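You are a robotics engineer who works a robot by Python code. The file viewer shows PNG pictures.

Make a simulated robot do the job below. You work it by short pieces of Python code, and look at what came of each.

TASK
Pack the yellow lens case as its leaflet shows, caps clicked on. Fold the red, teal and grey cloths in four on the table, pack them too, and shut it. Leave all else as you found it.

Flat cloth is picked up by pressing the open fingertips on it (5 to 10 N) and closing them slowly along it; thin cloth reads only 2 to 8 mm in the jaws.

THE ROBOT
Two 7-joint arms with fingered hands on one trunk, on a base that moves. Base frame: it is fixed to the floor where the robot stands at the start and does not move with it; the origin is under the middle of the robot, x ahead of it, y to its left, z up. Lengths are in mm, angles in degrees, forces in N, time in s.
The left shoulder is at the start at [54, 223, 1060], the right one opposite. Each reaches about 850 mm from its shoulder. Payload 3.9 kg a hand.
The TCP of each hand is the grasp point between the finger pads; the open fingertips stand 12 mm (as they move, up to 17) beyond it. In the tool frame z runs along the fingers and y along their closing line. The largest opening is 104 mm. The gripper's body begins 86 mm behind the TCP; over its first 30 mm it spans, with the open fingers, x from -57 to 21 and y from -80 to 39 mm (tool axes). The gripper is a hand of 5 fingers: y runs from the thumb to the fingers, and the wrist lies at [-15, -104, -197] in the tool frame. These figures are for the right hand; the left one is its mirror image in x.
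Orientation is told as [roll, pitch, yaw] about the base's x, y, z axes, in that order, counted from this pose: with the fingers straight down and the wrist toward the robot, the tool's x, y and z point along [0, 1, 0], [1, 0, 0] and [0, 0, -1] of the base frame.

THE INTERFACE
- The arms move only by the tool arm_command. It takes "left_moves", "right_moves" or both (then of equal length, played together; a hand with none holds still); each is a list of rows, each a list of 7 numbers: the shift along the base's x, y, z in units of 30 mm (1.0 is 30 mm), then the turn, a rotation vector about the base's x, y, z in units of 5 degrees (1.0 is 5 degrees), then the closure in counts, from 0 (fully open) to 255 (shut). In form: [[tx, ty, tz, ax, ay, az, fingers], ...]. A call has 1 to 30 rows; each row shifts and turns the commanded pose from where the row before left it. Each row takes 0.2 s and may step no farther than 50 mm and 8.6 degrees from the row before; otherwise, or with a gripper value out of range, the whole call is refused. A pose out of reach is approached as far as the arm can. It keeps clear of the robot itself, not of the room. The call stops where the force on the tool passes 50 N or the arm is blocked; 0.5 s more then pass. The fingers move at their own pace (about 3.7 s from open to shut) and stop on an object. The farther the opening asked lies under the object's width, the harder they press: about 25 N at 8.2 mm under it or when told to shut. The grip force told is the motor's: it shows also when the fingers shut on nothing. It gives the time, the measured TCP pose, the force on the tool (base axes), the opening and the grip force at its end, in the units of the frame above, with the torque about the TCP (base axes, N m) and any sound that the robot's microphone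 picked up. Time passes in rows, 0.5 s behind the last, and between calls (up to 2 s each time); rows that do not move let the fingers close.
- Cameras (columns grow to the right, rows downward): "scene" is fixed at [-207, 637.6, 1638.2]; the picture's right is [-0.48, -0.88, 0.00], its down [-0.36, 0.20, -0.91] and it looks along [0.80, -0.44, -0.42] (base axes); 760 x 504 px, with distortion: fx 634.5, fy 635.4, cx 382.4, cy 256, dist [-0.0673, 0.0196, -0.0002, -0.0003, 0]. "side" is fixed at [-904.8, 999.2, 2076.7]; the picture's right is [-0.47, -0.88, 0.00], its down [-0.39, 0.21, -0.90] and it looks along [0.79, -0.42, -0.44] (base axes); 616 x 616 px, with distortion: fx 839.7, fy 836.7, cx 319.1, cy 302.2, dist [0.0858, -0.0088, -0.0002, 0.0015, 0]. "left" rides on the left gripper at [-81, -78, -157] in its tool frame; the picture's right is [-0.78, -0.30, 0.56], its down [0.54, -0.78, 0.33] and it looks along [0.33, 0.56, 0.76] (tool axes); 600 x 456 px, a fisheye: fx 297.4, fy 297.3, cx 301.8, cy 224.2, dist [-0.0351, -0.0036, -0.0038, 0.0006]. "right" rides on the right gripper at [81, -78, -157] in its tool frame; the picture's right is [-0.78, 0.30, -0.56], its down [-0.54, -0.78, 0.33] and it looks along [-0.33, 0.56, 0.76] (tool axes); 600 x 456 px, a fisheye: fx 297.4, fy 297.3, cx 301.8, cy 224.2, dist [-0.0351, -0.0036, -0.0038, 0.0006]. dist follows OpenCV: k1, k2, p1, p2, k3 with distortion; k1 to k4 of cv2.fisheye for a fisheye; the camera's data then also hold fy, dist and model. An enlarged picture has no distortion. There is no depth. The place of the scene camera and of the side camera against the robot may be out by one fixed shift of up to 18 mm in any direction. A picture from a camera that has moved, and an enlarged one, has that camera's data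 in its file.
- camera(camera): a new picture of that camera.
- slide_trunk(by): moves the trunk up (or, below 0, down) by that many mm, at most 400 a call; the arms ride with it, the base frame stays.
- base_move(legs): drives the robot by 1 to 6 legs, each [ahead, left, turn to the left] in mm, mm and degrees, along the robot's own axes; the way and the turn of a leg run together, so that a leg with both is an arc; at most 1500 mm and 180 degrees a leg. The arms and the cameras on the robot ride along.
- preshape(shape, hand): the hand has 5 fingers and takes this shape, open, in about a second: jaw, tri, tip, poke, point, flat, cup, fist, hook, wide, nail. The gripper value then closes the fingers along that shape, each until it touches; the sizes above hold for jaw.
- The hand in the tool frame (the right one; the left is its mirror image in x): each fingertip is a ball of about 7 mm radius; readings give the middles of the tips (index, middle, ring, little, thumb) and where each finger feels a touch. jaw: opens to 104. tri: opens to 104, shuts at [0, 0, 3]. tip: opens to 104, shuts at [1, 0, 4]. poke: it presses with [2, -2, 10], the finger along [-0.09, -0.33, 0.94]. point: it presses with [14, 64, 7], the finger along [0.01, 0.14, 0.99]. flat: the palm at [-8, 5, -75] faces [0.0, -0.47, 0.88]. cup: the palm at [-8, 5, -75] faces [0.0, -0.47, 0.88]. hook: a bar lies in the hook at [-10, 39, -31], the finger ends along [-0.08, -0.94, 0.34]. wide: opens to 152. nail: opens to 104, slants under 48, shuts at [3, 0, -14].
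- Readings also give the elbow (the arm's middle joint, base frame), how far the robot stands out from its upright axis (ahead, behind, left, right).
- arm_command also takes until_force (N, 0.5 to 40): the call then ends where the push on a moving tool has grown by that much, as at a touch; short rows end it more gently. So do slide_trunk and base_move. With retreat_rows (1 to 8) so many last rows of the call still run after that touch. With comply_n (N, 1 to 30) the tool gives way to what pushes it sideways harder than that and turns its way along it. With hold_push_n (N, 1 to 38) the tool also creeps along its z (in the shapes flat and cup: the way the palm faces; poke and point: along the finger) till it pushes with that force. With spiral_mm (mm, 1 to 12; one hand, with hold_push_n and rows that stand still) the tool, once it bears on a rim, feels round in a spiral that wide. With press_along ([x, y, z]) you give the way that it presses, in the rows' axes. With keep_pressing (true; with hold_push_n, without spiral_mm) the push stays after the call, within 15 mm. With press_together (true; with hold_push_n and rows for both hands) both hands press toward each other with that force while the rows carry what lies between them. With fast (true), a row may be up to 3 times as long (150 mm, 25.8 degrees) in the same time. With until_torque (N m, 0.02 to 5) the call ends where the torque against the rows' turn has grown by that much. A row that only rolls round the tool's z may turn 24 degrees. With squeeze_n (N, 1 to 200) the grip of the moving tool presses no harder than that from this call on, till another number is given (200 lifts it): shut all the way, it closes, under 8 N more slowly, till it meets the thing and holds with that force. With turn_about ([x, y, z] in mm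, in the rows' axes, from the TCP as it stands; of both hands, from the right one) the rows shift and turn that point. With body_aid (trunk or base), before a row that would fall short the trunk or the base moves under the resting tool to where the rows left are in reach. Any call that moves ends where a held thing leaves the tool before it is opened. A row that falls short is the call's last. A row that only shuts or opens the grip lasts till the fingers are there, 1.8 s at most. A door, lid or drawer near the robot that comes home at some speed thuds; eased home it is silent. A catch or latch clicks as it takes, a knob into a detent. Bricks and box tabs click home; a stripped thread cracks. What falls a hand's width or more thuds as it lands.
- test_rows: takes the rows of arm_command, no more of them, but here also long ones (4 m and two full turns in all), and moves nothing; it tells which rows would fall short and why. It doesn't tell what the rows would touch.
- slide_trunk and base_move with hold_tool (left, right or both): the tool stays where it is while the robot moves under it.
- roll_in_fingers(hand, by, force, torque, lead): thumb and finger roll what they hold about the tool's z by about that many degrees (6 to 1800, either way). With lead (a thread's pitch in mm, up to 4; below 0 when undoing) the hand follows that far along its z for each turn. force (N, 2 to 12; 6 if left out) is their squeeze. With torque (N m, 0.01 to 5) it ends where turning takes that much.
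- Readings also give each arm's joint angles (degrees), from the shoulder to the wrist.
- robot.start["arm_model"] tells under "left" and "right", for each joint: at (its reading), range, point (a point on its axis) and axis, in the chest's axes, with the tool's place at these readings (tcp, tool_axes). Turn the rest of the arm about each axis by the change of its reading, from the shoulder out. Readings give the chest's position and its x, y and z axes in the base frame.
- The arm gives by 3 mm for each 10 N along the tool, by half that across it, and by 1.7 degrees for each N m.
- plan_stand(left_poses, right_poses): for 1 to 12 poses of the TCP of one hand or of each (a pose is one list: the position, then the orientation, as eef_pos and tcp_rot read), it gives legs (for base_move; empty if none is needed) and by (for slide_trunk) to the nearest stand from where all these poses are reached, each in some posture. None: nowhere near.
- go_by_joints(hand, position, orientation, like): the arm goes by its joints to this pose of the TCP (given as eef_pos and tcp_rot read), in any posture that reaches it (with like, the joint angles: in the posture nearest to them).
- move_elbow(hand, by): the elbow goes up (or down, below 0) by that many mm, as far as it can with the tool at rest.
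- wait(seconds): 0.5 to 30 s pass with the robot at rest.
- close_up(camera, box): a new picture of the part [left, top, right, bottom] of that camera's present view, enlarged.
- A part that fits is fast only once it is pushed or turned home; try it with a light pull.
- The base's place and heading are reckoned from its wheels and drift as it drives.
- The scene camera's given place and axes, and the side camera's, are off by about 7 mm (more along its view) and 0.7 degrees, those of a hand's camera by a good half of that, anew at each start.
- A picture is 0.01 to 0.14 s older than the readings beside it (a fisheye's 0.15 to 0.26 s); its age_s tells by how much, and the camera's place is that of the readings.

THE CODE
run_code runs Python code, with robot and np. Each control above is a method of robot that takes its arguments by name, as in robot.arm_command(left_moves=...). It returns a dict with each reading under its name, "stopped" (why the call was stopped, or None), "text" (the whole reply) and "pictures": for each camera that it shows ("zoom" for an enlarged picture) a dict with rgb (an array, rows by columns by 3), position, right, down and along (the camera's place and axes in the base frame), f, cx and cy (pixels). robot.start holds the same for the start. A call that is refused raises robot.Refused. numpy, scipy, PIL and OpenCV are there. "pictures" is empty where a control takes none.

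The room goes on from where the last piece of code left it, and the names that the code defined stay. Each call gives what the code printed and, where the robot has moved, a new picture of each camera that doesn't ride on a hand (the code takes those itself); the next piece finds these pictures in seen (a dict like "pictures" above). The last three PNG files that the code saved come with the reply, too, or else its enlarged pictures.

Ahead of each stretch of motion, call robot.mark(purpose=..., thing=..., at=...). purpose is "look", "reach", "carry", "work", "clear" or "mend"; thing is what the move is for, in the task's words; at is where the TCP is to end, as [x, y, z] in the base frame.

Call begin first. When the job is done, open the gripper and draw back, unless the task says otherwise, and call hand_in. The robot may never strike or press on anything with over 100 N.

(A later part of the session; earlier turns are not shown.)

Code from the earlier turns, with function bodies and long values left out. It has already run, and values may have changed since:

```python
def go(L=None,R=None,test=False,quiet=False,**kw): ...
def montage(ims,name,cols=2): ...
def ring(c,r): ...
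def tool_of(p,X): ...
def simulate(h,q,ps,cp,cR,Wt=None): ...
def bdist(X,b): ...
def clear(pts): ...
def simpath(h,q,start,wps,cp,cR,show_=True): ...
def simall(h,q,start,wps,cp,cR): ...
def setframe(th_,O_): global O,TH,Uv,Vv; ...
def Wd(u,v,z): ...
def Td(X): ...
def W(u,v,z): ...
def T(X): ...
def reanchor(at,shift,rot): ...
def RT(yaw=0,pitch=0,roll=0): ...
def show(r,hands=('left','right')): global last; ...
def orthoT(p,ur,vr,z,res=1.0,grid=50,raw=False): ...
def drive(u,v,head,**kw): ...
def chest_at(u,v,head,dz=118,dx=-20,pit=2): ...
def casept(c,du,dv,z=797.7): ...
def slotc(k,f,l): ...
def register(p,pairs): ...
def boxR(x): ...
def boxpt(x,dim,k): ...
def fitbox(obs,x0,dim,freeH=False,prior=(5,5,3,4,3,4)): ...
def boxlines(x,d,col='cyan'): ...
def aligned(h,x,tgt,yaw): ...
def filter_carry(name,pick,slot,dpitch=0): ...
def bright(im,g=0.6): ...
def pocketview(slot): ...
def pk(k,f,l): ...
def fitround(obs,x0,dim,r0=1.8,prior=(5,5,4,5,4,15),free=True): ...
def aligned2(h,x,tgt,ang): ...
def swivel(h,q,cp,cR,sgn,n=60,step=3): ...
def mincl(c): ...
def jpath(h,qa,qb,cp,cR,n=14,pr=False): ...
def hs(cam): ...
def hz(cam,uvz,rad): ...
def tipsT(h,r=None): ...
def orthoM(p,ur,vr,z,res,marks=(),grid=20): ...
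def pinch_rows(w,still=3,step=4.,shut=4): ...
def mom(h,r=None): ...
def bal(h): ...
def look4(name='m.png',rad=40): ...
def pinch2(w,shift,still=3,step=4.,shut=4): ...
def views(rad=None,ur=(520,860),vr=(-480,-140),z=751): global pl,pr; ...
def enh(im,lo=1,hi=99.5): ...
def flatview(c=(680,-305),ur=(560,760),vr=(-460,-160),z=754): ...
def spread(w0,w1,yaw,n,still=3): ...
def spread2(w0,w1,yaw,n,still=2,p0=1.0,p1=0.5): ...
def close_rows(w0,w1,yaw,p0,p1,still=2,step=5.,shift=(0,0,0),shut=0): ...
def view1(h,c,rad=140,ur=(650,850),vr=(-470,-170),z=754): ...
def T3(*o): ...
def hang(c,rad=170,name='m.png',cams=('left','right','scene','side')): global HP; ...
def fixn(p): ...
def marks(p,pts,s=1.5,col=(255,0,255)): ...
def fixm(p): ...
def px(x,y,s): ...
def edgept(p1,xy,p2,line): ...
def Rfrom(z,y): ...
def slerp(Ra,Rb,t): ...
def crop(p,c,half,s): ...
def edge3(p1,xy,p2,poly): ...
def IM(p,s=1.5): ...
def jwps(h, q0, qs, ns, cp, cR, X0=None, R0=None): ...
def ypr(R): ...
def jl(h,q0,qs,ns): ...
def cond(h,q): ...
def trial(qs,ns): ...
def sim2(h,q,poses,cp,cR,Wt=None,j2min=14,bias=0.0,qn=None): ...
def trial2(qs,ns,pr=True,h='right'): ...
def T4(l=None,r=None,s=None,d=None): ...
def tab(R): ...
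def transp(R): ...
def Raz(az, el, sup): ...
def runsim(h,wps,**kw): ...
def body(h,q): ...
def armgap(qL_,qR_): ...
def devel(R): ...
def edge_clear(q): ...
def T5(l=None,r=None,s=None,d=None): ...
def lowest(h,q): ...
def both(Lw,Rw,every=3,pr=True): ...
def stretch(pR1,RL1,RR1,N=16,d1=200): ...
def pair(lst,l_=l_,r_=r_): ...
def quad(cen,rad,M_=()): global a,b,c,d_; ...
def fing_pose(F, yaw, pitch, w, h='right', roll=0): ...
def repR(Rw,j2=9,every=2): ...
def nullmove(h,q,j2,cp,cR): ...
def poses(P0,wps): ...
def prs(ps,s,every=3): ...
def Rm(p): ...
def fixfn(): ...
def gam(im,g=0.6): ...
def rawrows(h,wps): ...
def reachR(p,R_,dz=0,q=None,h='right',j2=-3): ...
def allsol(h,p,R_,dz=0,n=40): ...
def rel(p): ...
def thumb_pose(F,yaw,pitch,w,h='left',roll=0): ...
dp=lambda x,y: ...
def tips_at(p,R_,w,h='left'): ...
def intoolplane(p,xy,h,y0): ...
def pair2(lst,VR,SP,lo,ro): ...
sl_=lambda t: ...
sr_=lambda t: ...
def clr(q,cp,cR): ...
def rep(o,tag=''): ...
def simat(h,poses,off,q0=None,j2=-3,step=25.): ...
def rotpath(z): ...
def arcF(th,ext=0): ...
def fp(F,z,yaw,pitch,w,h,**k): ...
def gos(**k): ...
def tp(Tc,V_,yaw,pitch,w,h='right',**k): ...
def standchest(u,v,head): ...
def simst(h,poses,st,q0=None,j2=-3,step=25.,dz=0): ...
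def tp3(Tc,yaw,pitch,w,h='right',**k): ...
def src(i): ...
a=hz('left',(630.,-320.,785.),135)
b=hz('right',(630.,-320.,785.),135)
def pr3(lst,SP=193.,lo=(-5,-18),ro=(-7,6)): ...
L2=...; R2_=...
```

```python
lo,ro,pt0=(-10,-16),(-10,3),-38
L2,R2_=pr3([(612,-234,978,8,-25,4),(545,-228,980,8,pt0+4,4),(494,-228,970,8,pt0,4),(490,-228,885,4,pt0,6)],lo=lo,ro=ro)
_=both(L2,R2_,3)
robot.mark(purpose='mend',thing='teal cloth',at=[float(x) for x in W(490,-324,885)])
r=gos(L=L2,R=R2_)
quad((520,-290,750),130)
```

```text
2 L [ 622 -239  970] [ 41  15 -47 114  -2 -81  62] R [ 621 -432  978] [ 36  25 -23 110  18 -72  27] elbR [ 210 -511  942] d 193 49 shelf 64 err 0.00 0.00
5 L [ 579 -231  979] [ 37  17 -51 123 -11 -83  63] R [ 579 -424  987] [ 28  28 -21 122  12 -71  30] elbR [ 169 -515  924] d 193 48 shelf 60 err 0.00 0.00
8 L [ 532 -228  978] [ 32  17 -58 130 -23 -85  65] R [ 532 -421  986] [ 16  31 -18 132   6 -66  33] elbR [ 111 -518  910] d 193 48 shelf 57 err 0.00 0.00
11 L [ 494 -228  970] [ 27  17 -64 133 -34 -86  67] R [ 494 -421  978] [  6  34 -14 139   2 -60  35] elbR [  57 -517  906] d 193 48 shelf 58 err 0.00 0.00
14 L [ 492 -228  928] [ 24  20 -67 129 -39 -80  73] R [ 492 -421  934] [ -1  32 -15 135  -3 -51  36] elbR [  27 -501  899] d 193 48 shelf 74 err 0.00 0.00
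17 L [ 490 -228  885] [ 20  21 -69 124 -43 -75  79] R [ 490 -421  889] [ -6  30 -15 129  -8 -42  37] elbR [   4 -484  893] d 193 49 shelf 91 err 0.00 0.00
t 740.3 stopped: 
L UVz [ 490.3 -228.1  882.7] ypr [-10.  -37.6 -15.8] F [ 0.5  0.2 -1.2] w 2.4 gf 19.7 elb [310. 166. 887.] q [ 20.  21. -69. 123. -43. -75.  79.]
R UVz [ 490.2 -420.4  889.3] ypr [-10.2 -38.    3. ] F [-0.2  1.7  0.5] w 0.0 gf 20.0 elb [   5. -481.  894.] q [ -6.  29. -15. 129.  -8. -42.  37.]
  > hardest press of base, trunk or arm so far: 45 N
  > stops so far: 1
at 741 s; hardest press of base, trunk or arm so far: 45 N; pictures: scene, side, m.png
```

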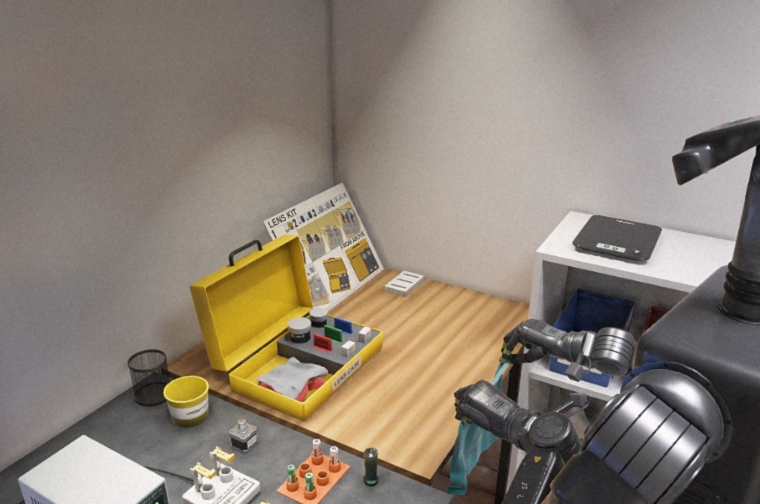

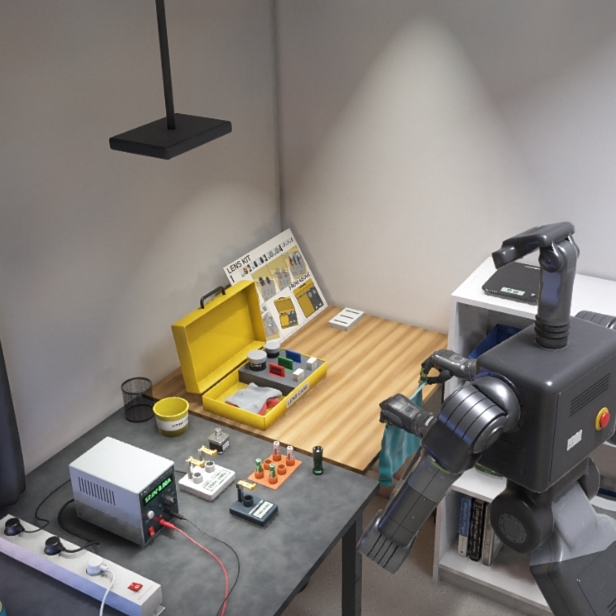

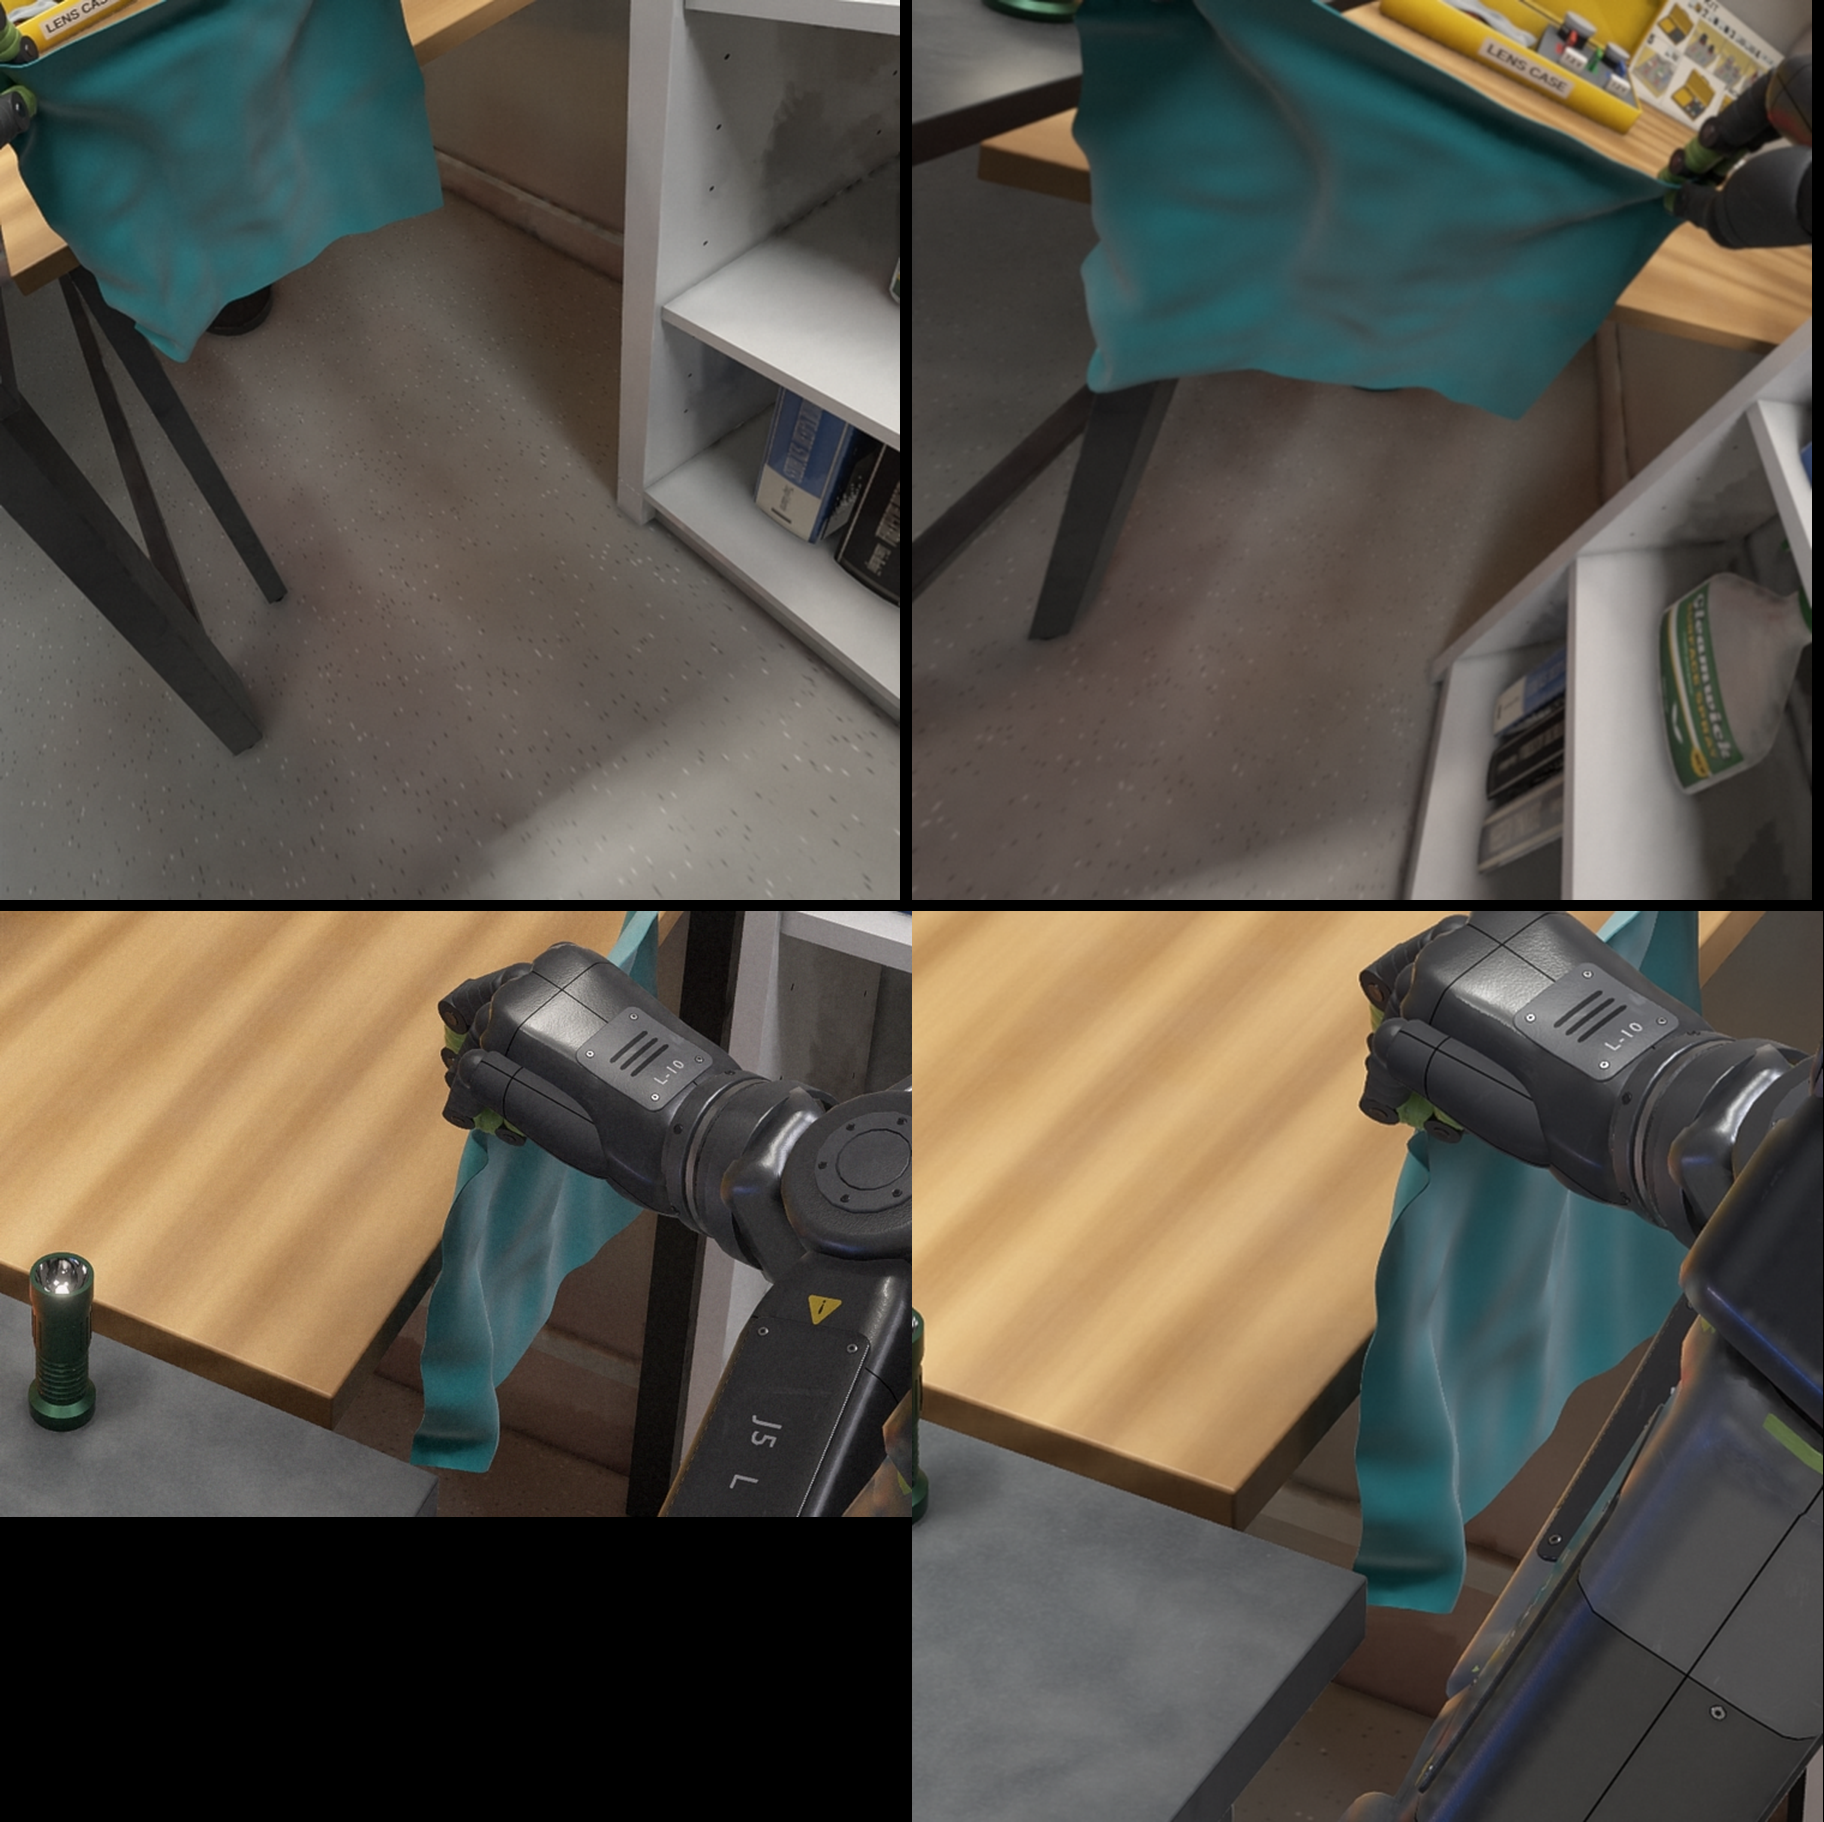

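```python
L2,R2_=pr3([(505,-228,845,2,-38,3),(545,-228,820,0,-36,3),(600,-228,815,0,-33,4),(665,-228,822,0,-28,5)],lo=lo,ro=ro)
_=both(L2,R2_,3)
robot.mark(purpose='work',thing='teal cloth',at=[float(x) for x in W(665,-324,822)])
r=gos(L=L2,R=R2_)
quad((560,-280,750),120)
```

```text
2 L [ 505 -228  845] [ 20  23 -69 116 -46 -69  86] R [ 505 -421  847] [ -6  26 -16 121 -12 -34  37] elbR [   7 -465  884] d 193 49 shelf 110 err 0.00 0.00
5 L [ 545 -228  820] [ 23  23 -66 109 -41 -63  89] R [ 545 -421  820] [  1  23 -19 111 -11 -33  37] elbR [  47 -460  877] d 193 49 shelf 115 err 0.00 0.00
8 L [ 586 -228  816] [ 27  23 -64 104 -34 -59  88] R [ 586 -421  816] [ 10  22 -23 103  -8 -36  35] elbR [  93 -463  879] d 193 49 shelf 112 err 0.00 0.00
11 L [ 626 -228  818] [ 32  23 -62  99 -25 -56  85] R [ 626 -421  818] [ 18  20 -25  96  -4 -39  34] elbR [ 139 -465  888] d 193 48 shelf 110 err 0.00 0.00
14 L [ 665 -228  822] [ 38  23 -61  93 -16 -53  82] R [ 665 -421  822] [ 27  18 -28  88   1 -41  32] elbR [ 183 -464  902] d 193 48 shelf 111 err 0.00 0.00
t 744.4 stopped: 
L UVz [ 666.1 -227.8  819.3] ypr [ -9.8 -27.7 -16.1] F [ 0.4 -0.6 -0.9] w 2.4 gf 20.0 elb [390. 154. 933.] q [ 37.  22. -61.  94. -16. -53.  82.]
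R UVz [ 666.6 -420.3  821.2] ypr [-10.2 -27.8   3. ] F [0.  2.3 0.6] w 0.0 gf 20.2 elb [ 185. -463.  902.] q [ 26.  18. -28.  88.   1. -42.  32.]
  > hardest press of base, trunk or arm so far: 45 N
  > stops so far: 1
at 745 s; hardest press of base, trunk or arm so far: 45 N; pictures: scene, side, m.png
```

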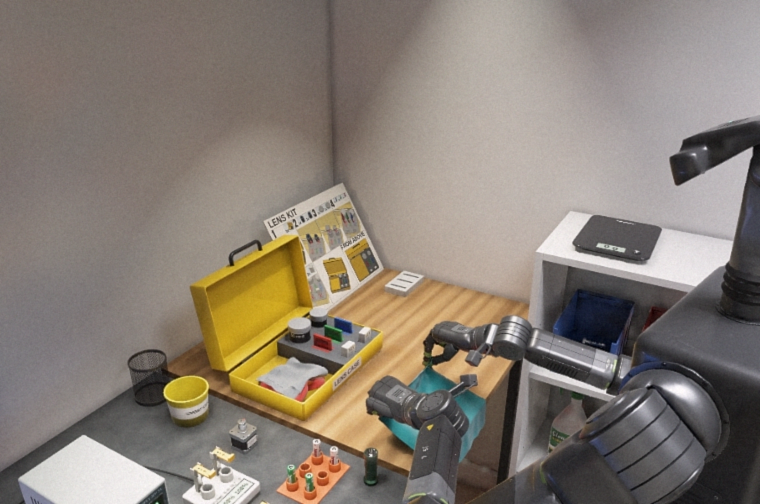

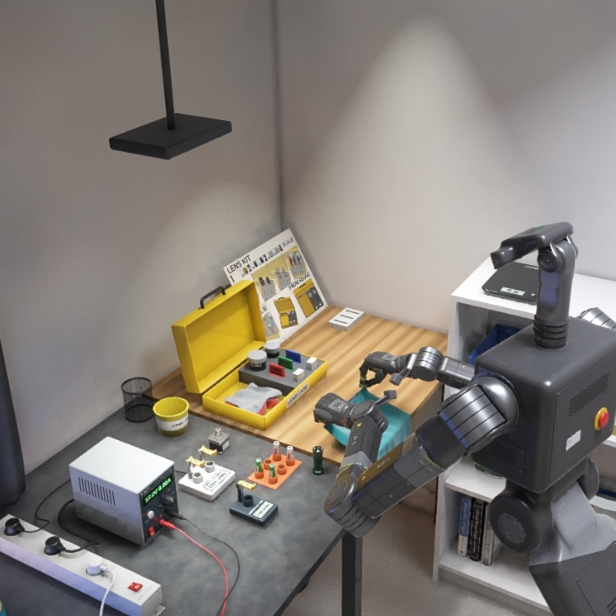

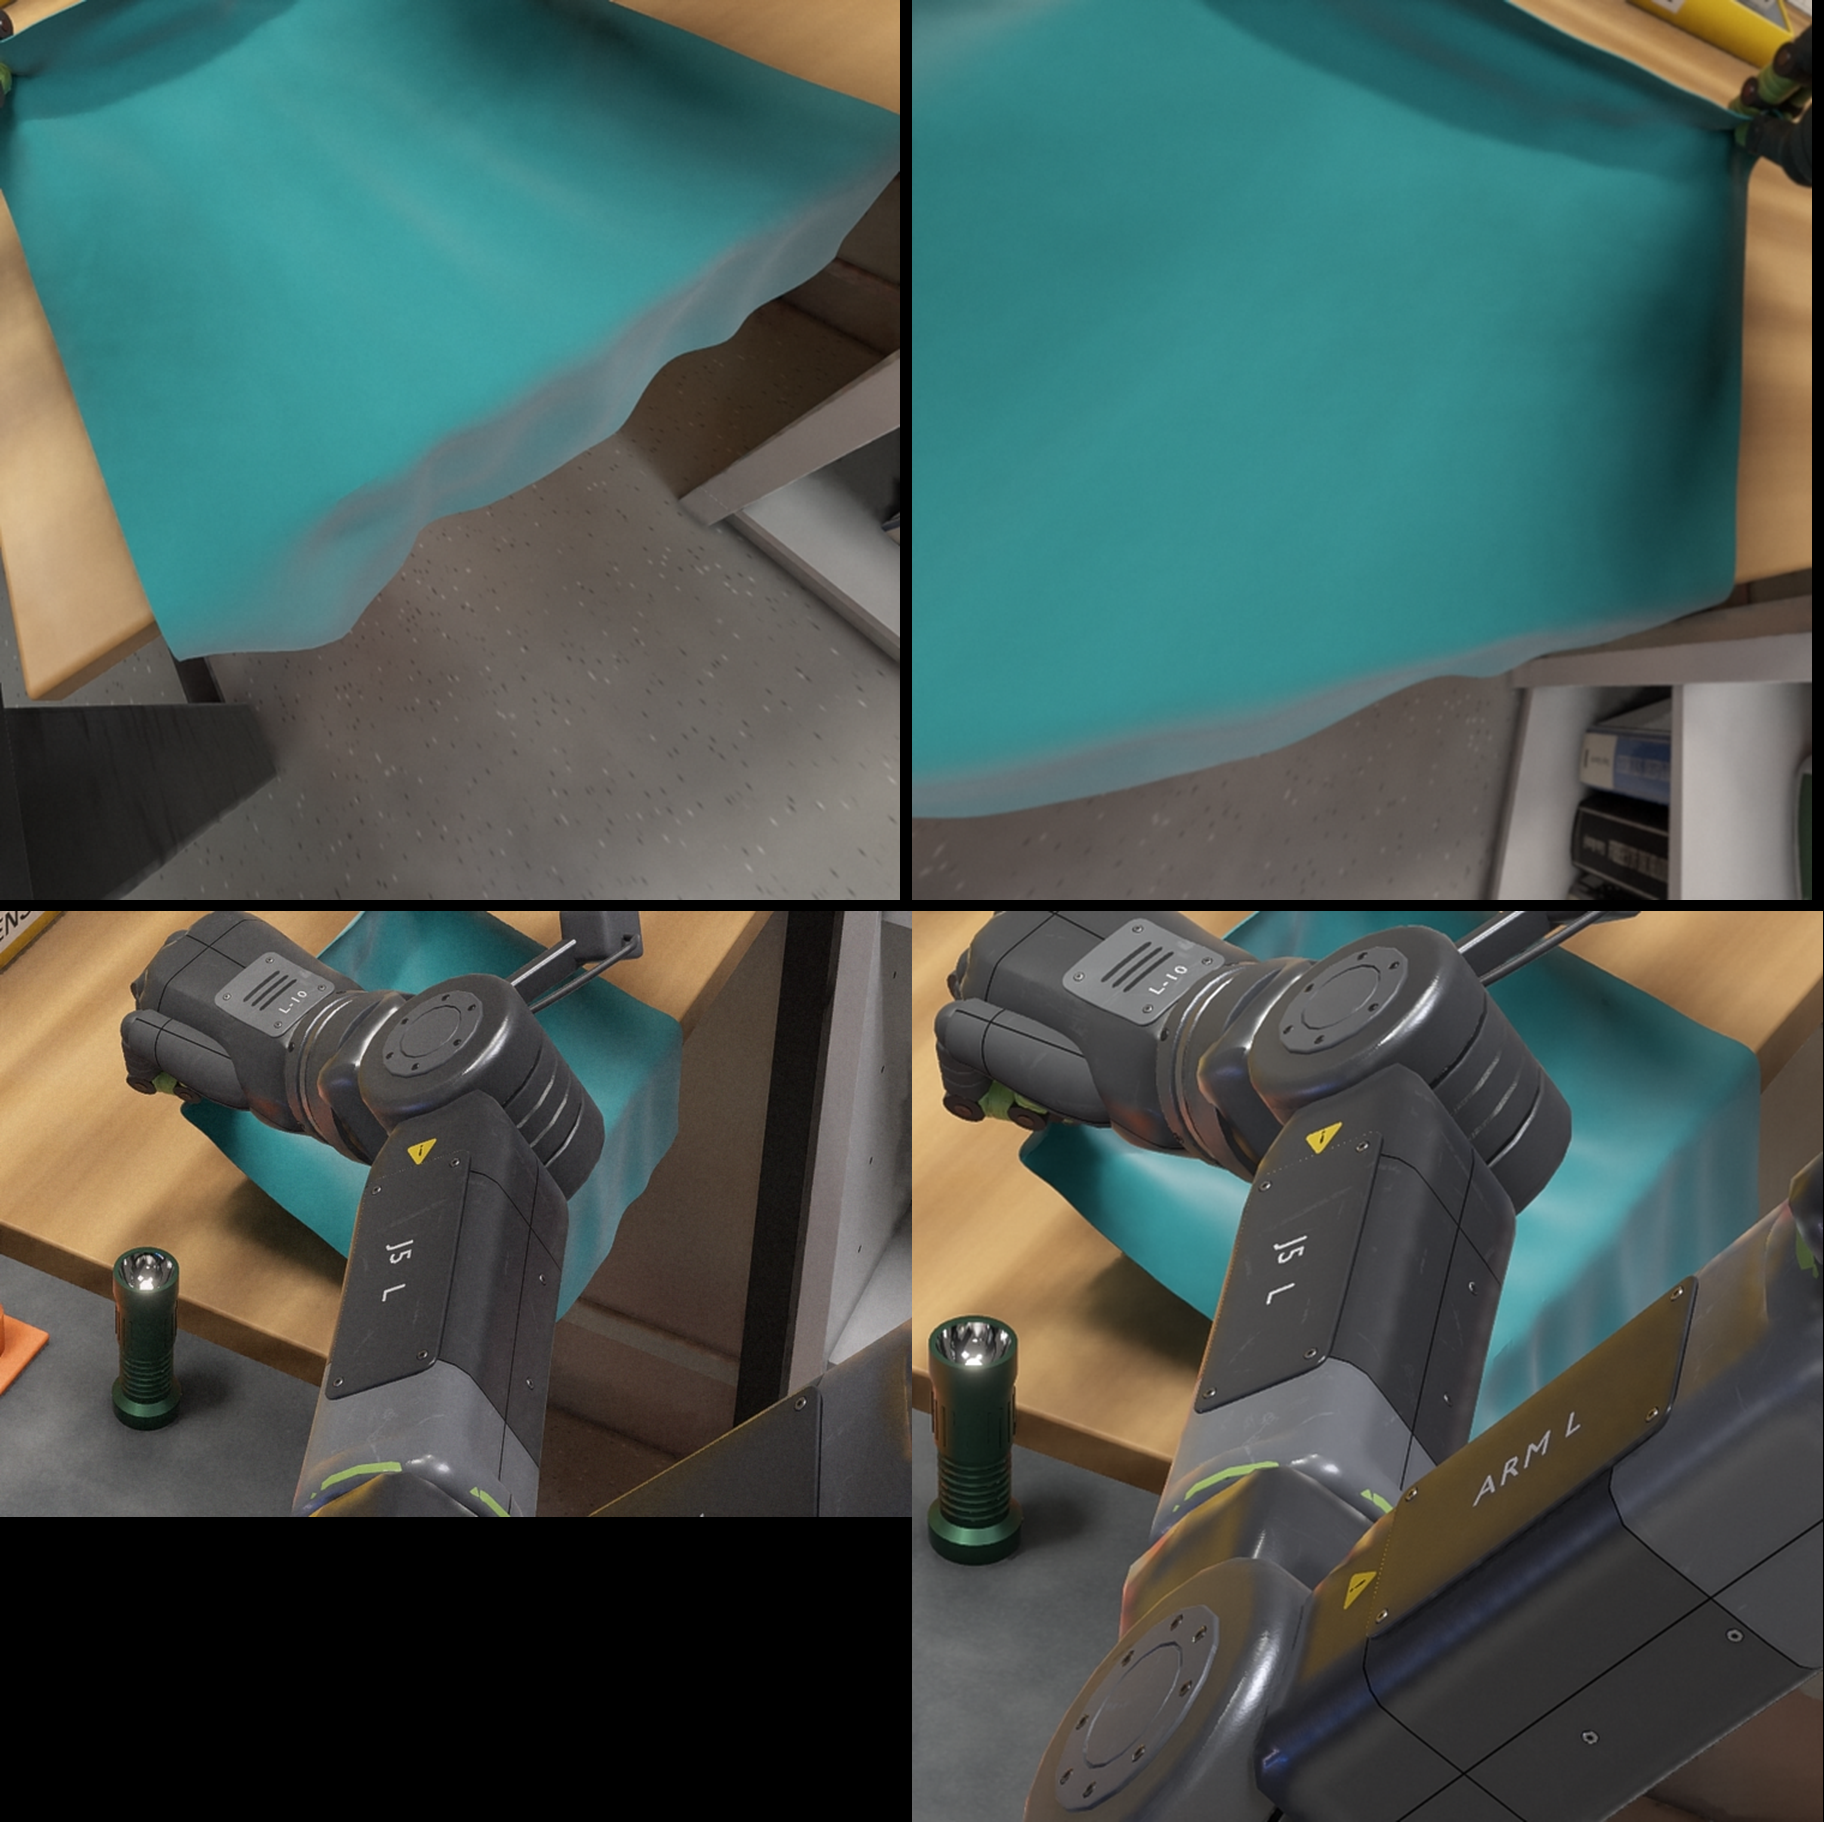

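```python
L2,R2_=pr3([(730,-228,832,0,-21,5),(788,-228,848,0,-14,5)],lo=lo,ro=ro)
_=both(L2,R2_,5)
robot.mark(purpose='work',thing='teal cloth',at=[float(x) for x in W(788,-324,848)])
r=gos(L=L2,R=R2_)
quad((670,-322,765),140)
montage([orthoM(p_,(560,820),(-490,-160),752,0.4) for p_ in (a,b)],'o.png')
```

```text
4 L [ 730 -228  832] [ 48  21 -60  81   3 -49  73] R [ 730 -421  832] [ 42  13 -31  70   9 -45  26] elbR [ 261 -454  943] d 193 48 shelf 121 err 0.00 0.00
9 L [ 788 -228  848] [ 59  17 -61  64  22 -45  61] R [ 788 -421  848] [ 58   5 -33  44  18 -43  18] elbR [ 334 -426 1012] d 193 47 shelf 149 err 0.00 0.00
t 747.2 stopped: 
L UVz [ 789.1 -227.4  845.3] ypr [ -9.9 -13.9 -15.8] F [ 0.4 -0.5 -0.6] w 2.4 gf 20.3 elb [ 464.  101. 1014.] q [ 58.  17. -62.  64.  22. -45.  61.]
R UVz [ 789.9 -419.9  847.3] ypr [-10.  -14.1   3.1] F [-0.2  2.4  0.7] w 0.0 gf 20.2 elb [ 333. -425. 1010.] q [ 58.   5. -32.  45.  17. -44.  18.]
  > hardest press of base, trunk or arm so far: 45 N
  > stops so far: 1
at 747 s; hardest press of base, trunk or arm so far: 45 N; pictures: scene, side, m.png, o.png
```

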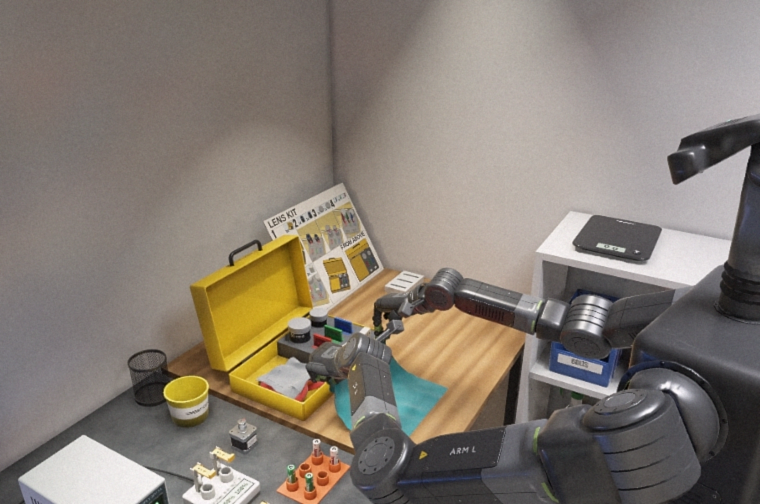

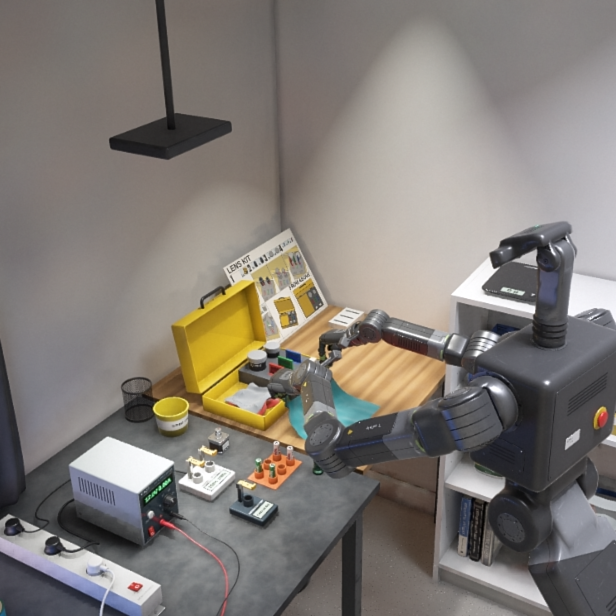

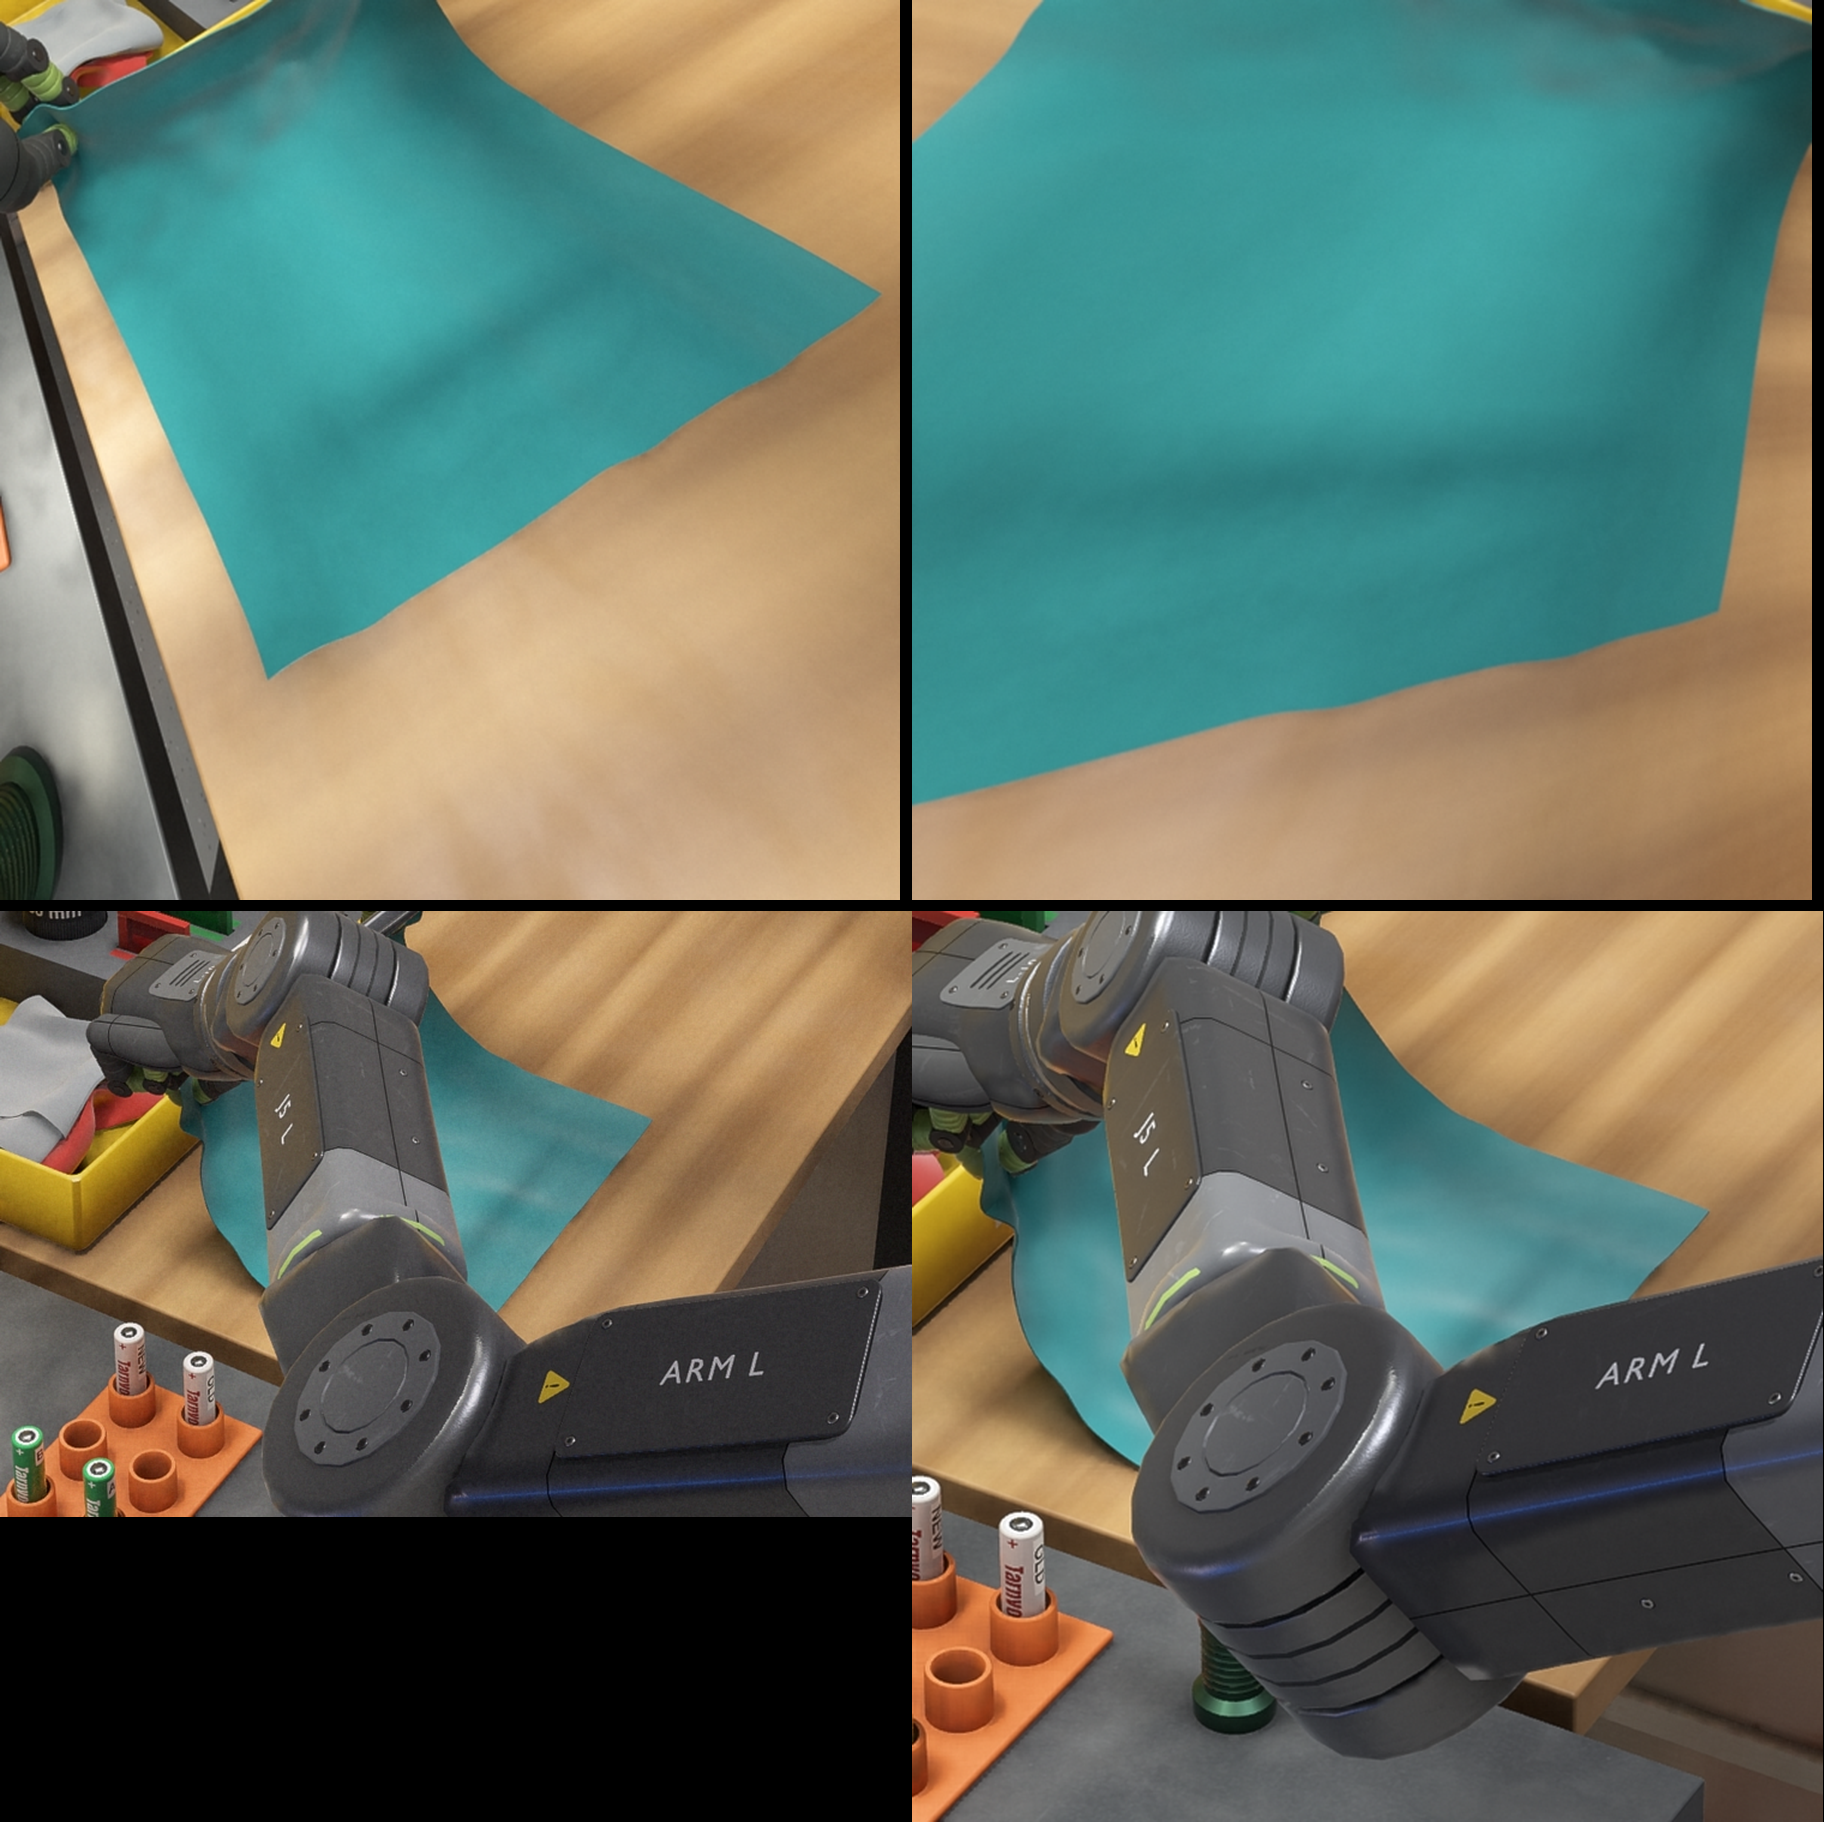

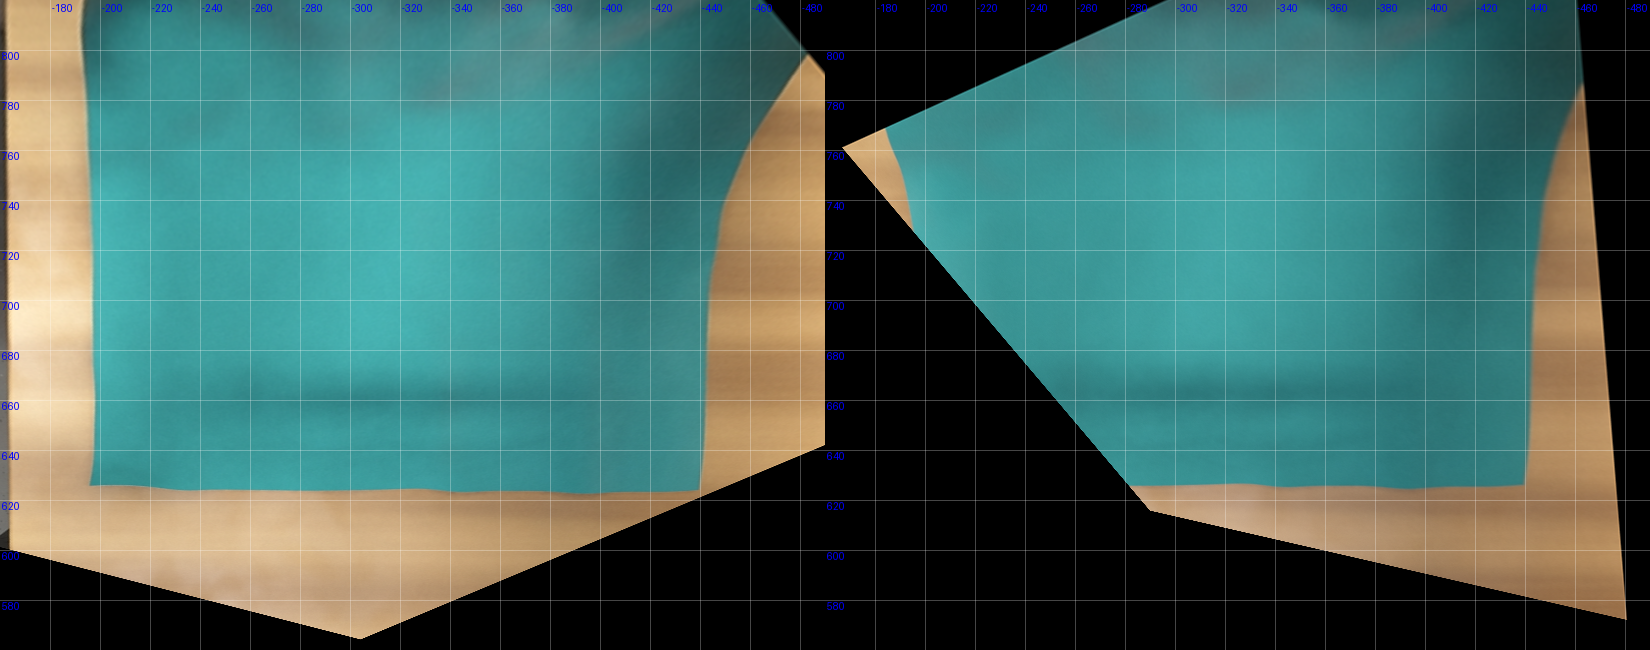

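```python
RL0=RT(-10,-14,-16); RR0=RT(-10,-14,3); RLe=RT(-19,-35,-8); RRe=RT(-3,-35,6)
sl_=lambda t:slerp(RL0,RLe,t); sr_=lambda t:slerp(RR0,RRe,t)
pts=[(768,853,0.12,2),(742,854,0.27,2),(712,843,0.45,3),(684,821,0.65,3),(664,797,0.85,3),(654,779,1,3)]
Lw=[dict(p=(u,-228,z+2),R=sl_(t),n=n) for u,z,t,n in pts]; Rw=[dict(p=(u,-420.5,z),R=sr_(t),n=n) for u,z,t,n in pts]
sl,sr=both(Lw,Rw,2)
print(lowest('left',sl[-1][0]),lowest('right',sr[-1][0]))
```

```text
1 L [ 768 -228  855] [ 56  19 -61  72  17 -48  65] R [ 768 -421  853] [ 52   9 -31  57  17 -46  20] elbR [ 309 -442  983] d 193 49 shelf 133 err 0.00 0.00
3 L [ 742 -228  856] [ 52  21 -62  80   9 -50  69] R [ 742 -421  854] [ 45  13 -31  68  16 -46  21] elbR [ 277 -457  958] d 193 53 shelf 118 err 0.00 0.00
5 L [ 722 -228  849] [ 49  22 -62  85   3 -51  72] R [ 722 -420  847] [ 40  16 -30  74  15 -44  22] elbR [ 252 -466  941] d 193 56 shelf 109 err 0.00 0.00
7 L [ 703 -228  838] [ 46  23 -63  88  -4 -51  74] R [ 703 -420  836] [ 35  18 -29  79  14 -41  22] elbR [ 226 -472  927] d 193 59 shelf 103 err 0.00 0.00
9 L [ 684 -228  823] [ 42  23 -63  91 -12 -51  77] R [ 684 -421  821] [ 30  20 -29  82  13 -36  23] elbR [ 200 -475  914] d 193 63 shelf 100 err 0.00 0.00
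11 L [ 671 -228  807] [ 38  23 -64  91 -19 -49  80] R [ 671 -421  805] [ 26  21 -28  83  13 -30  23] elbR [ 179 -476  905] d 193 67 shelf 99 err 0.00 0.00
13 L [ 661 -228  793] [ 35  23 -64  90 -26 -47  83] R [ 661 -420  791] [ 23  21 -28  83  12 -24  22] elbR [ 164 -476  900] d 193 71 shelf 99 err 0.00 0.00
15 L [ 654 -228  781] [ 33  22 -64  89 -33 -46  86] R [ 654 -421  779] [ 21  22 -28  82  11 -19  22] elbR [ 154 -475  896] d 193 74 shelf 100 err 0.00 0.00
(761, 'fing', (649, -224)) (759, 'fing', (648, -421))
at 747 s; hardest press of base, trunk or arm so far: 45 N; pictures: none, as the robot has not moved
```

```python
RLe=RT(-15,-35,-8); RRe=RT(-5,-35,6)
Lw=[dict(p=(u,-228,z+2),R=sl_(t),n=n) for u,z,t,n in pts]; Rw=[dict(p=(u,-420.5,z),R=sr_(t),n=n) for u,z,t,n in pts]
robot.mark(purpose='work',thing='teal cloth',at=[float(x) for x in W(654,-324,779)])
r=gos(L=Lw[:5],R=Rw[:5])
quad((680,-322,770),150)
```

```text
t 751.0 stopped: 
L UVz [ 663.8 -227.9  796.5] ypr [-13.9 -31.5  -9.5] F [ 0.8 -0.2 -0.8] w 2.4 gf 19.9 elb [389. 149. 932.] q [ 37.  22. -66.  90. -24. -53.  85.]
R UVz [ 663.8 -420.1  797.1] ypr [ -5.9 -31.6   5.7] F [-0.2  2.1  1. ] w 0.0 gf 20.2 elb [ 169. -471.  900.] q [ 24.  20. -28.  84.   8. -28.  26.]
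  > hardest press of base, trunk or arm so far: 45 N
  > stops so far: 1
at 755 s; hardest press of base, trunk or arm so far: 45 N; pictures: scene, side, m.png
```

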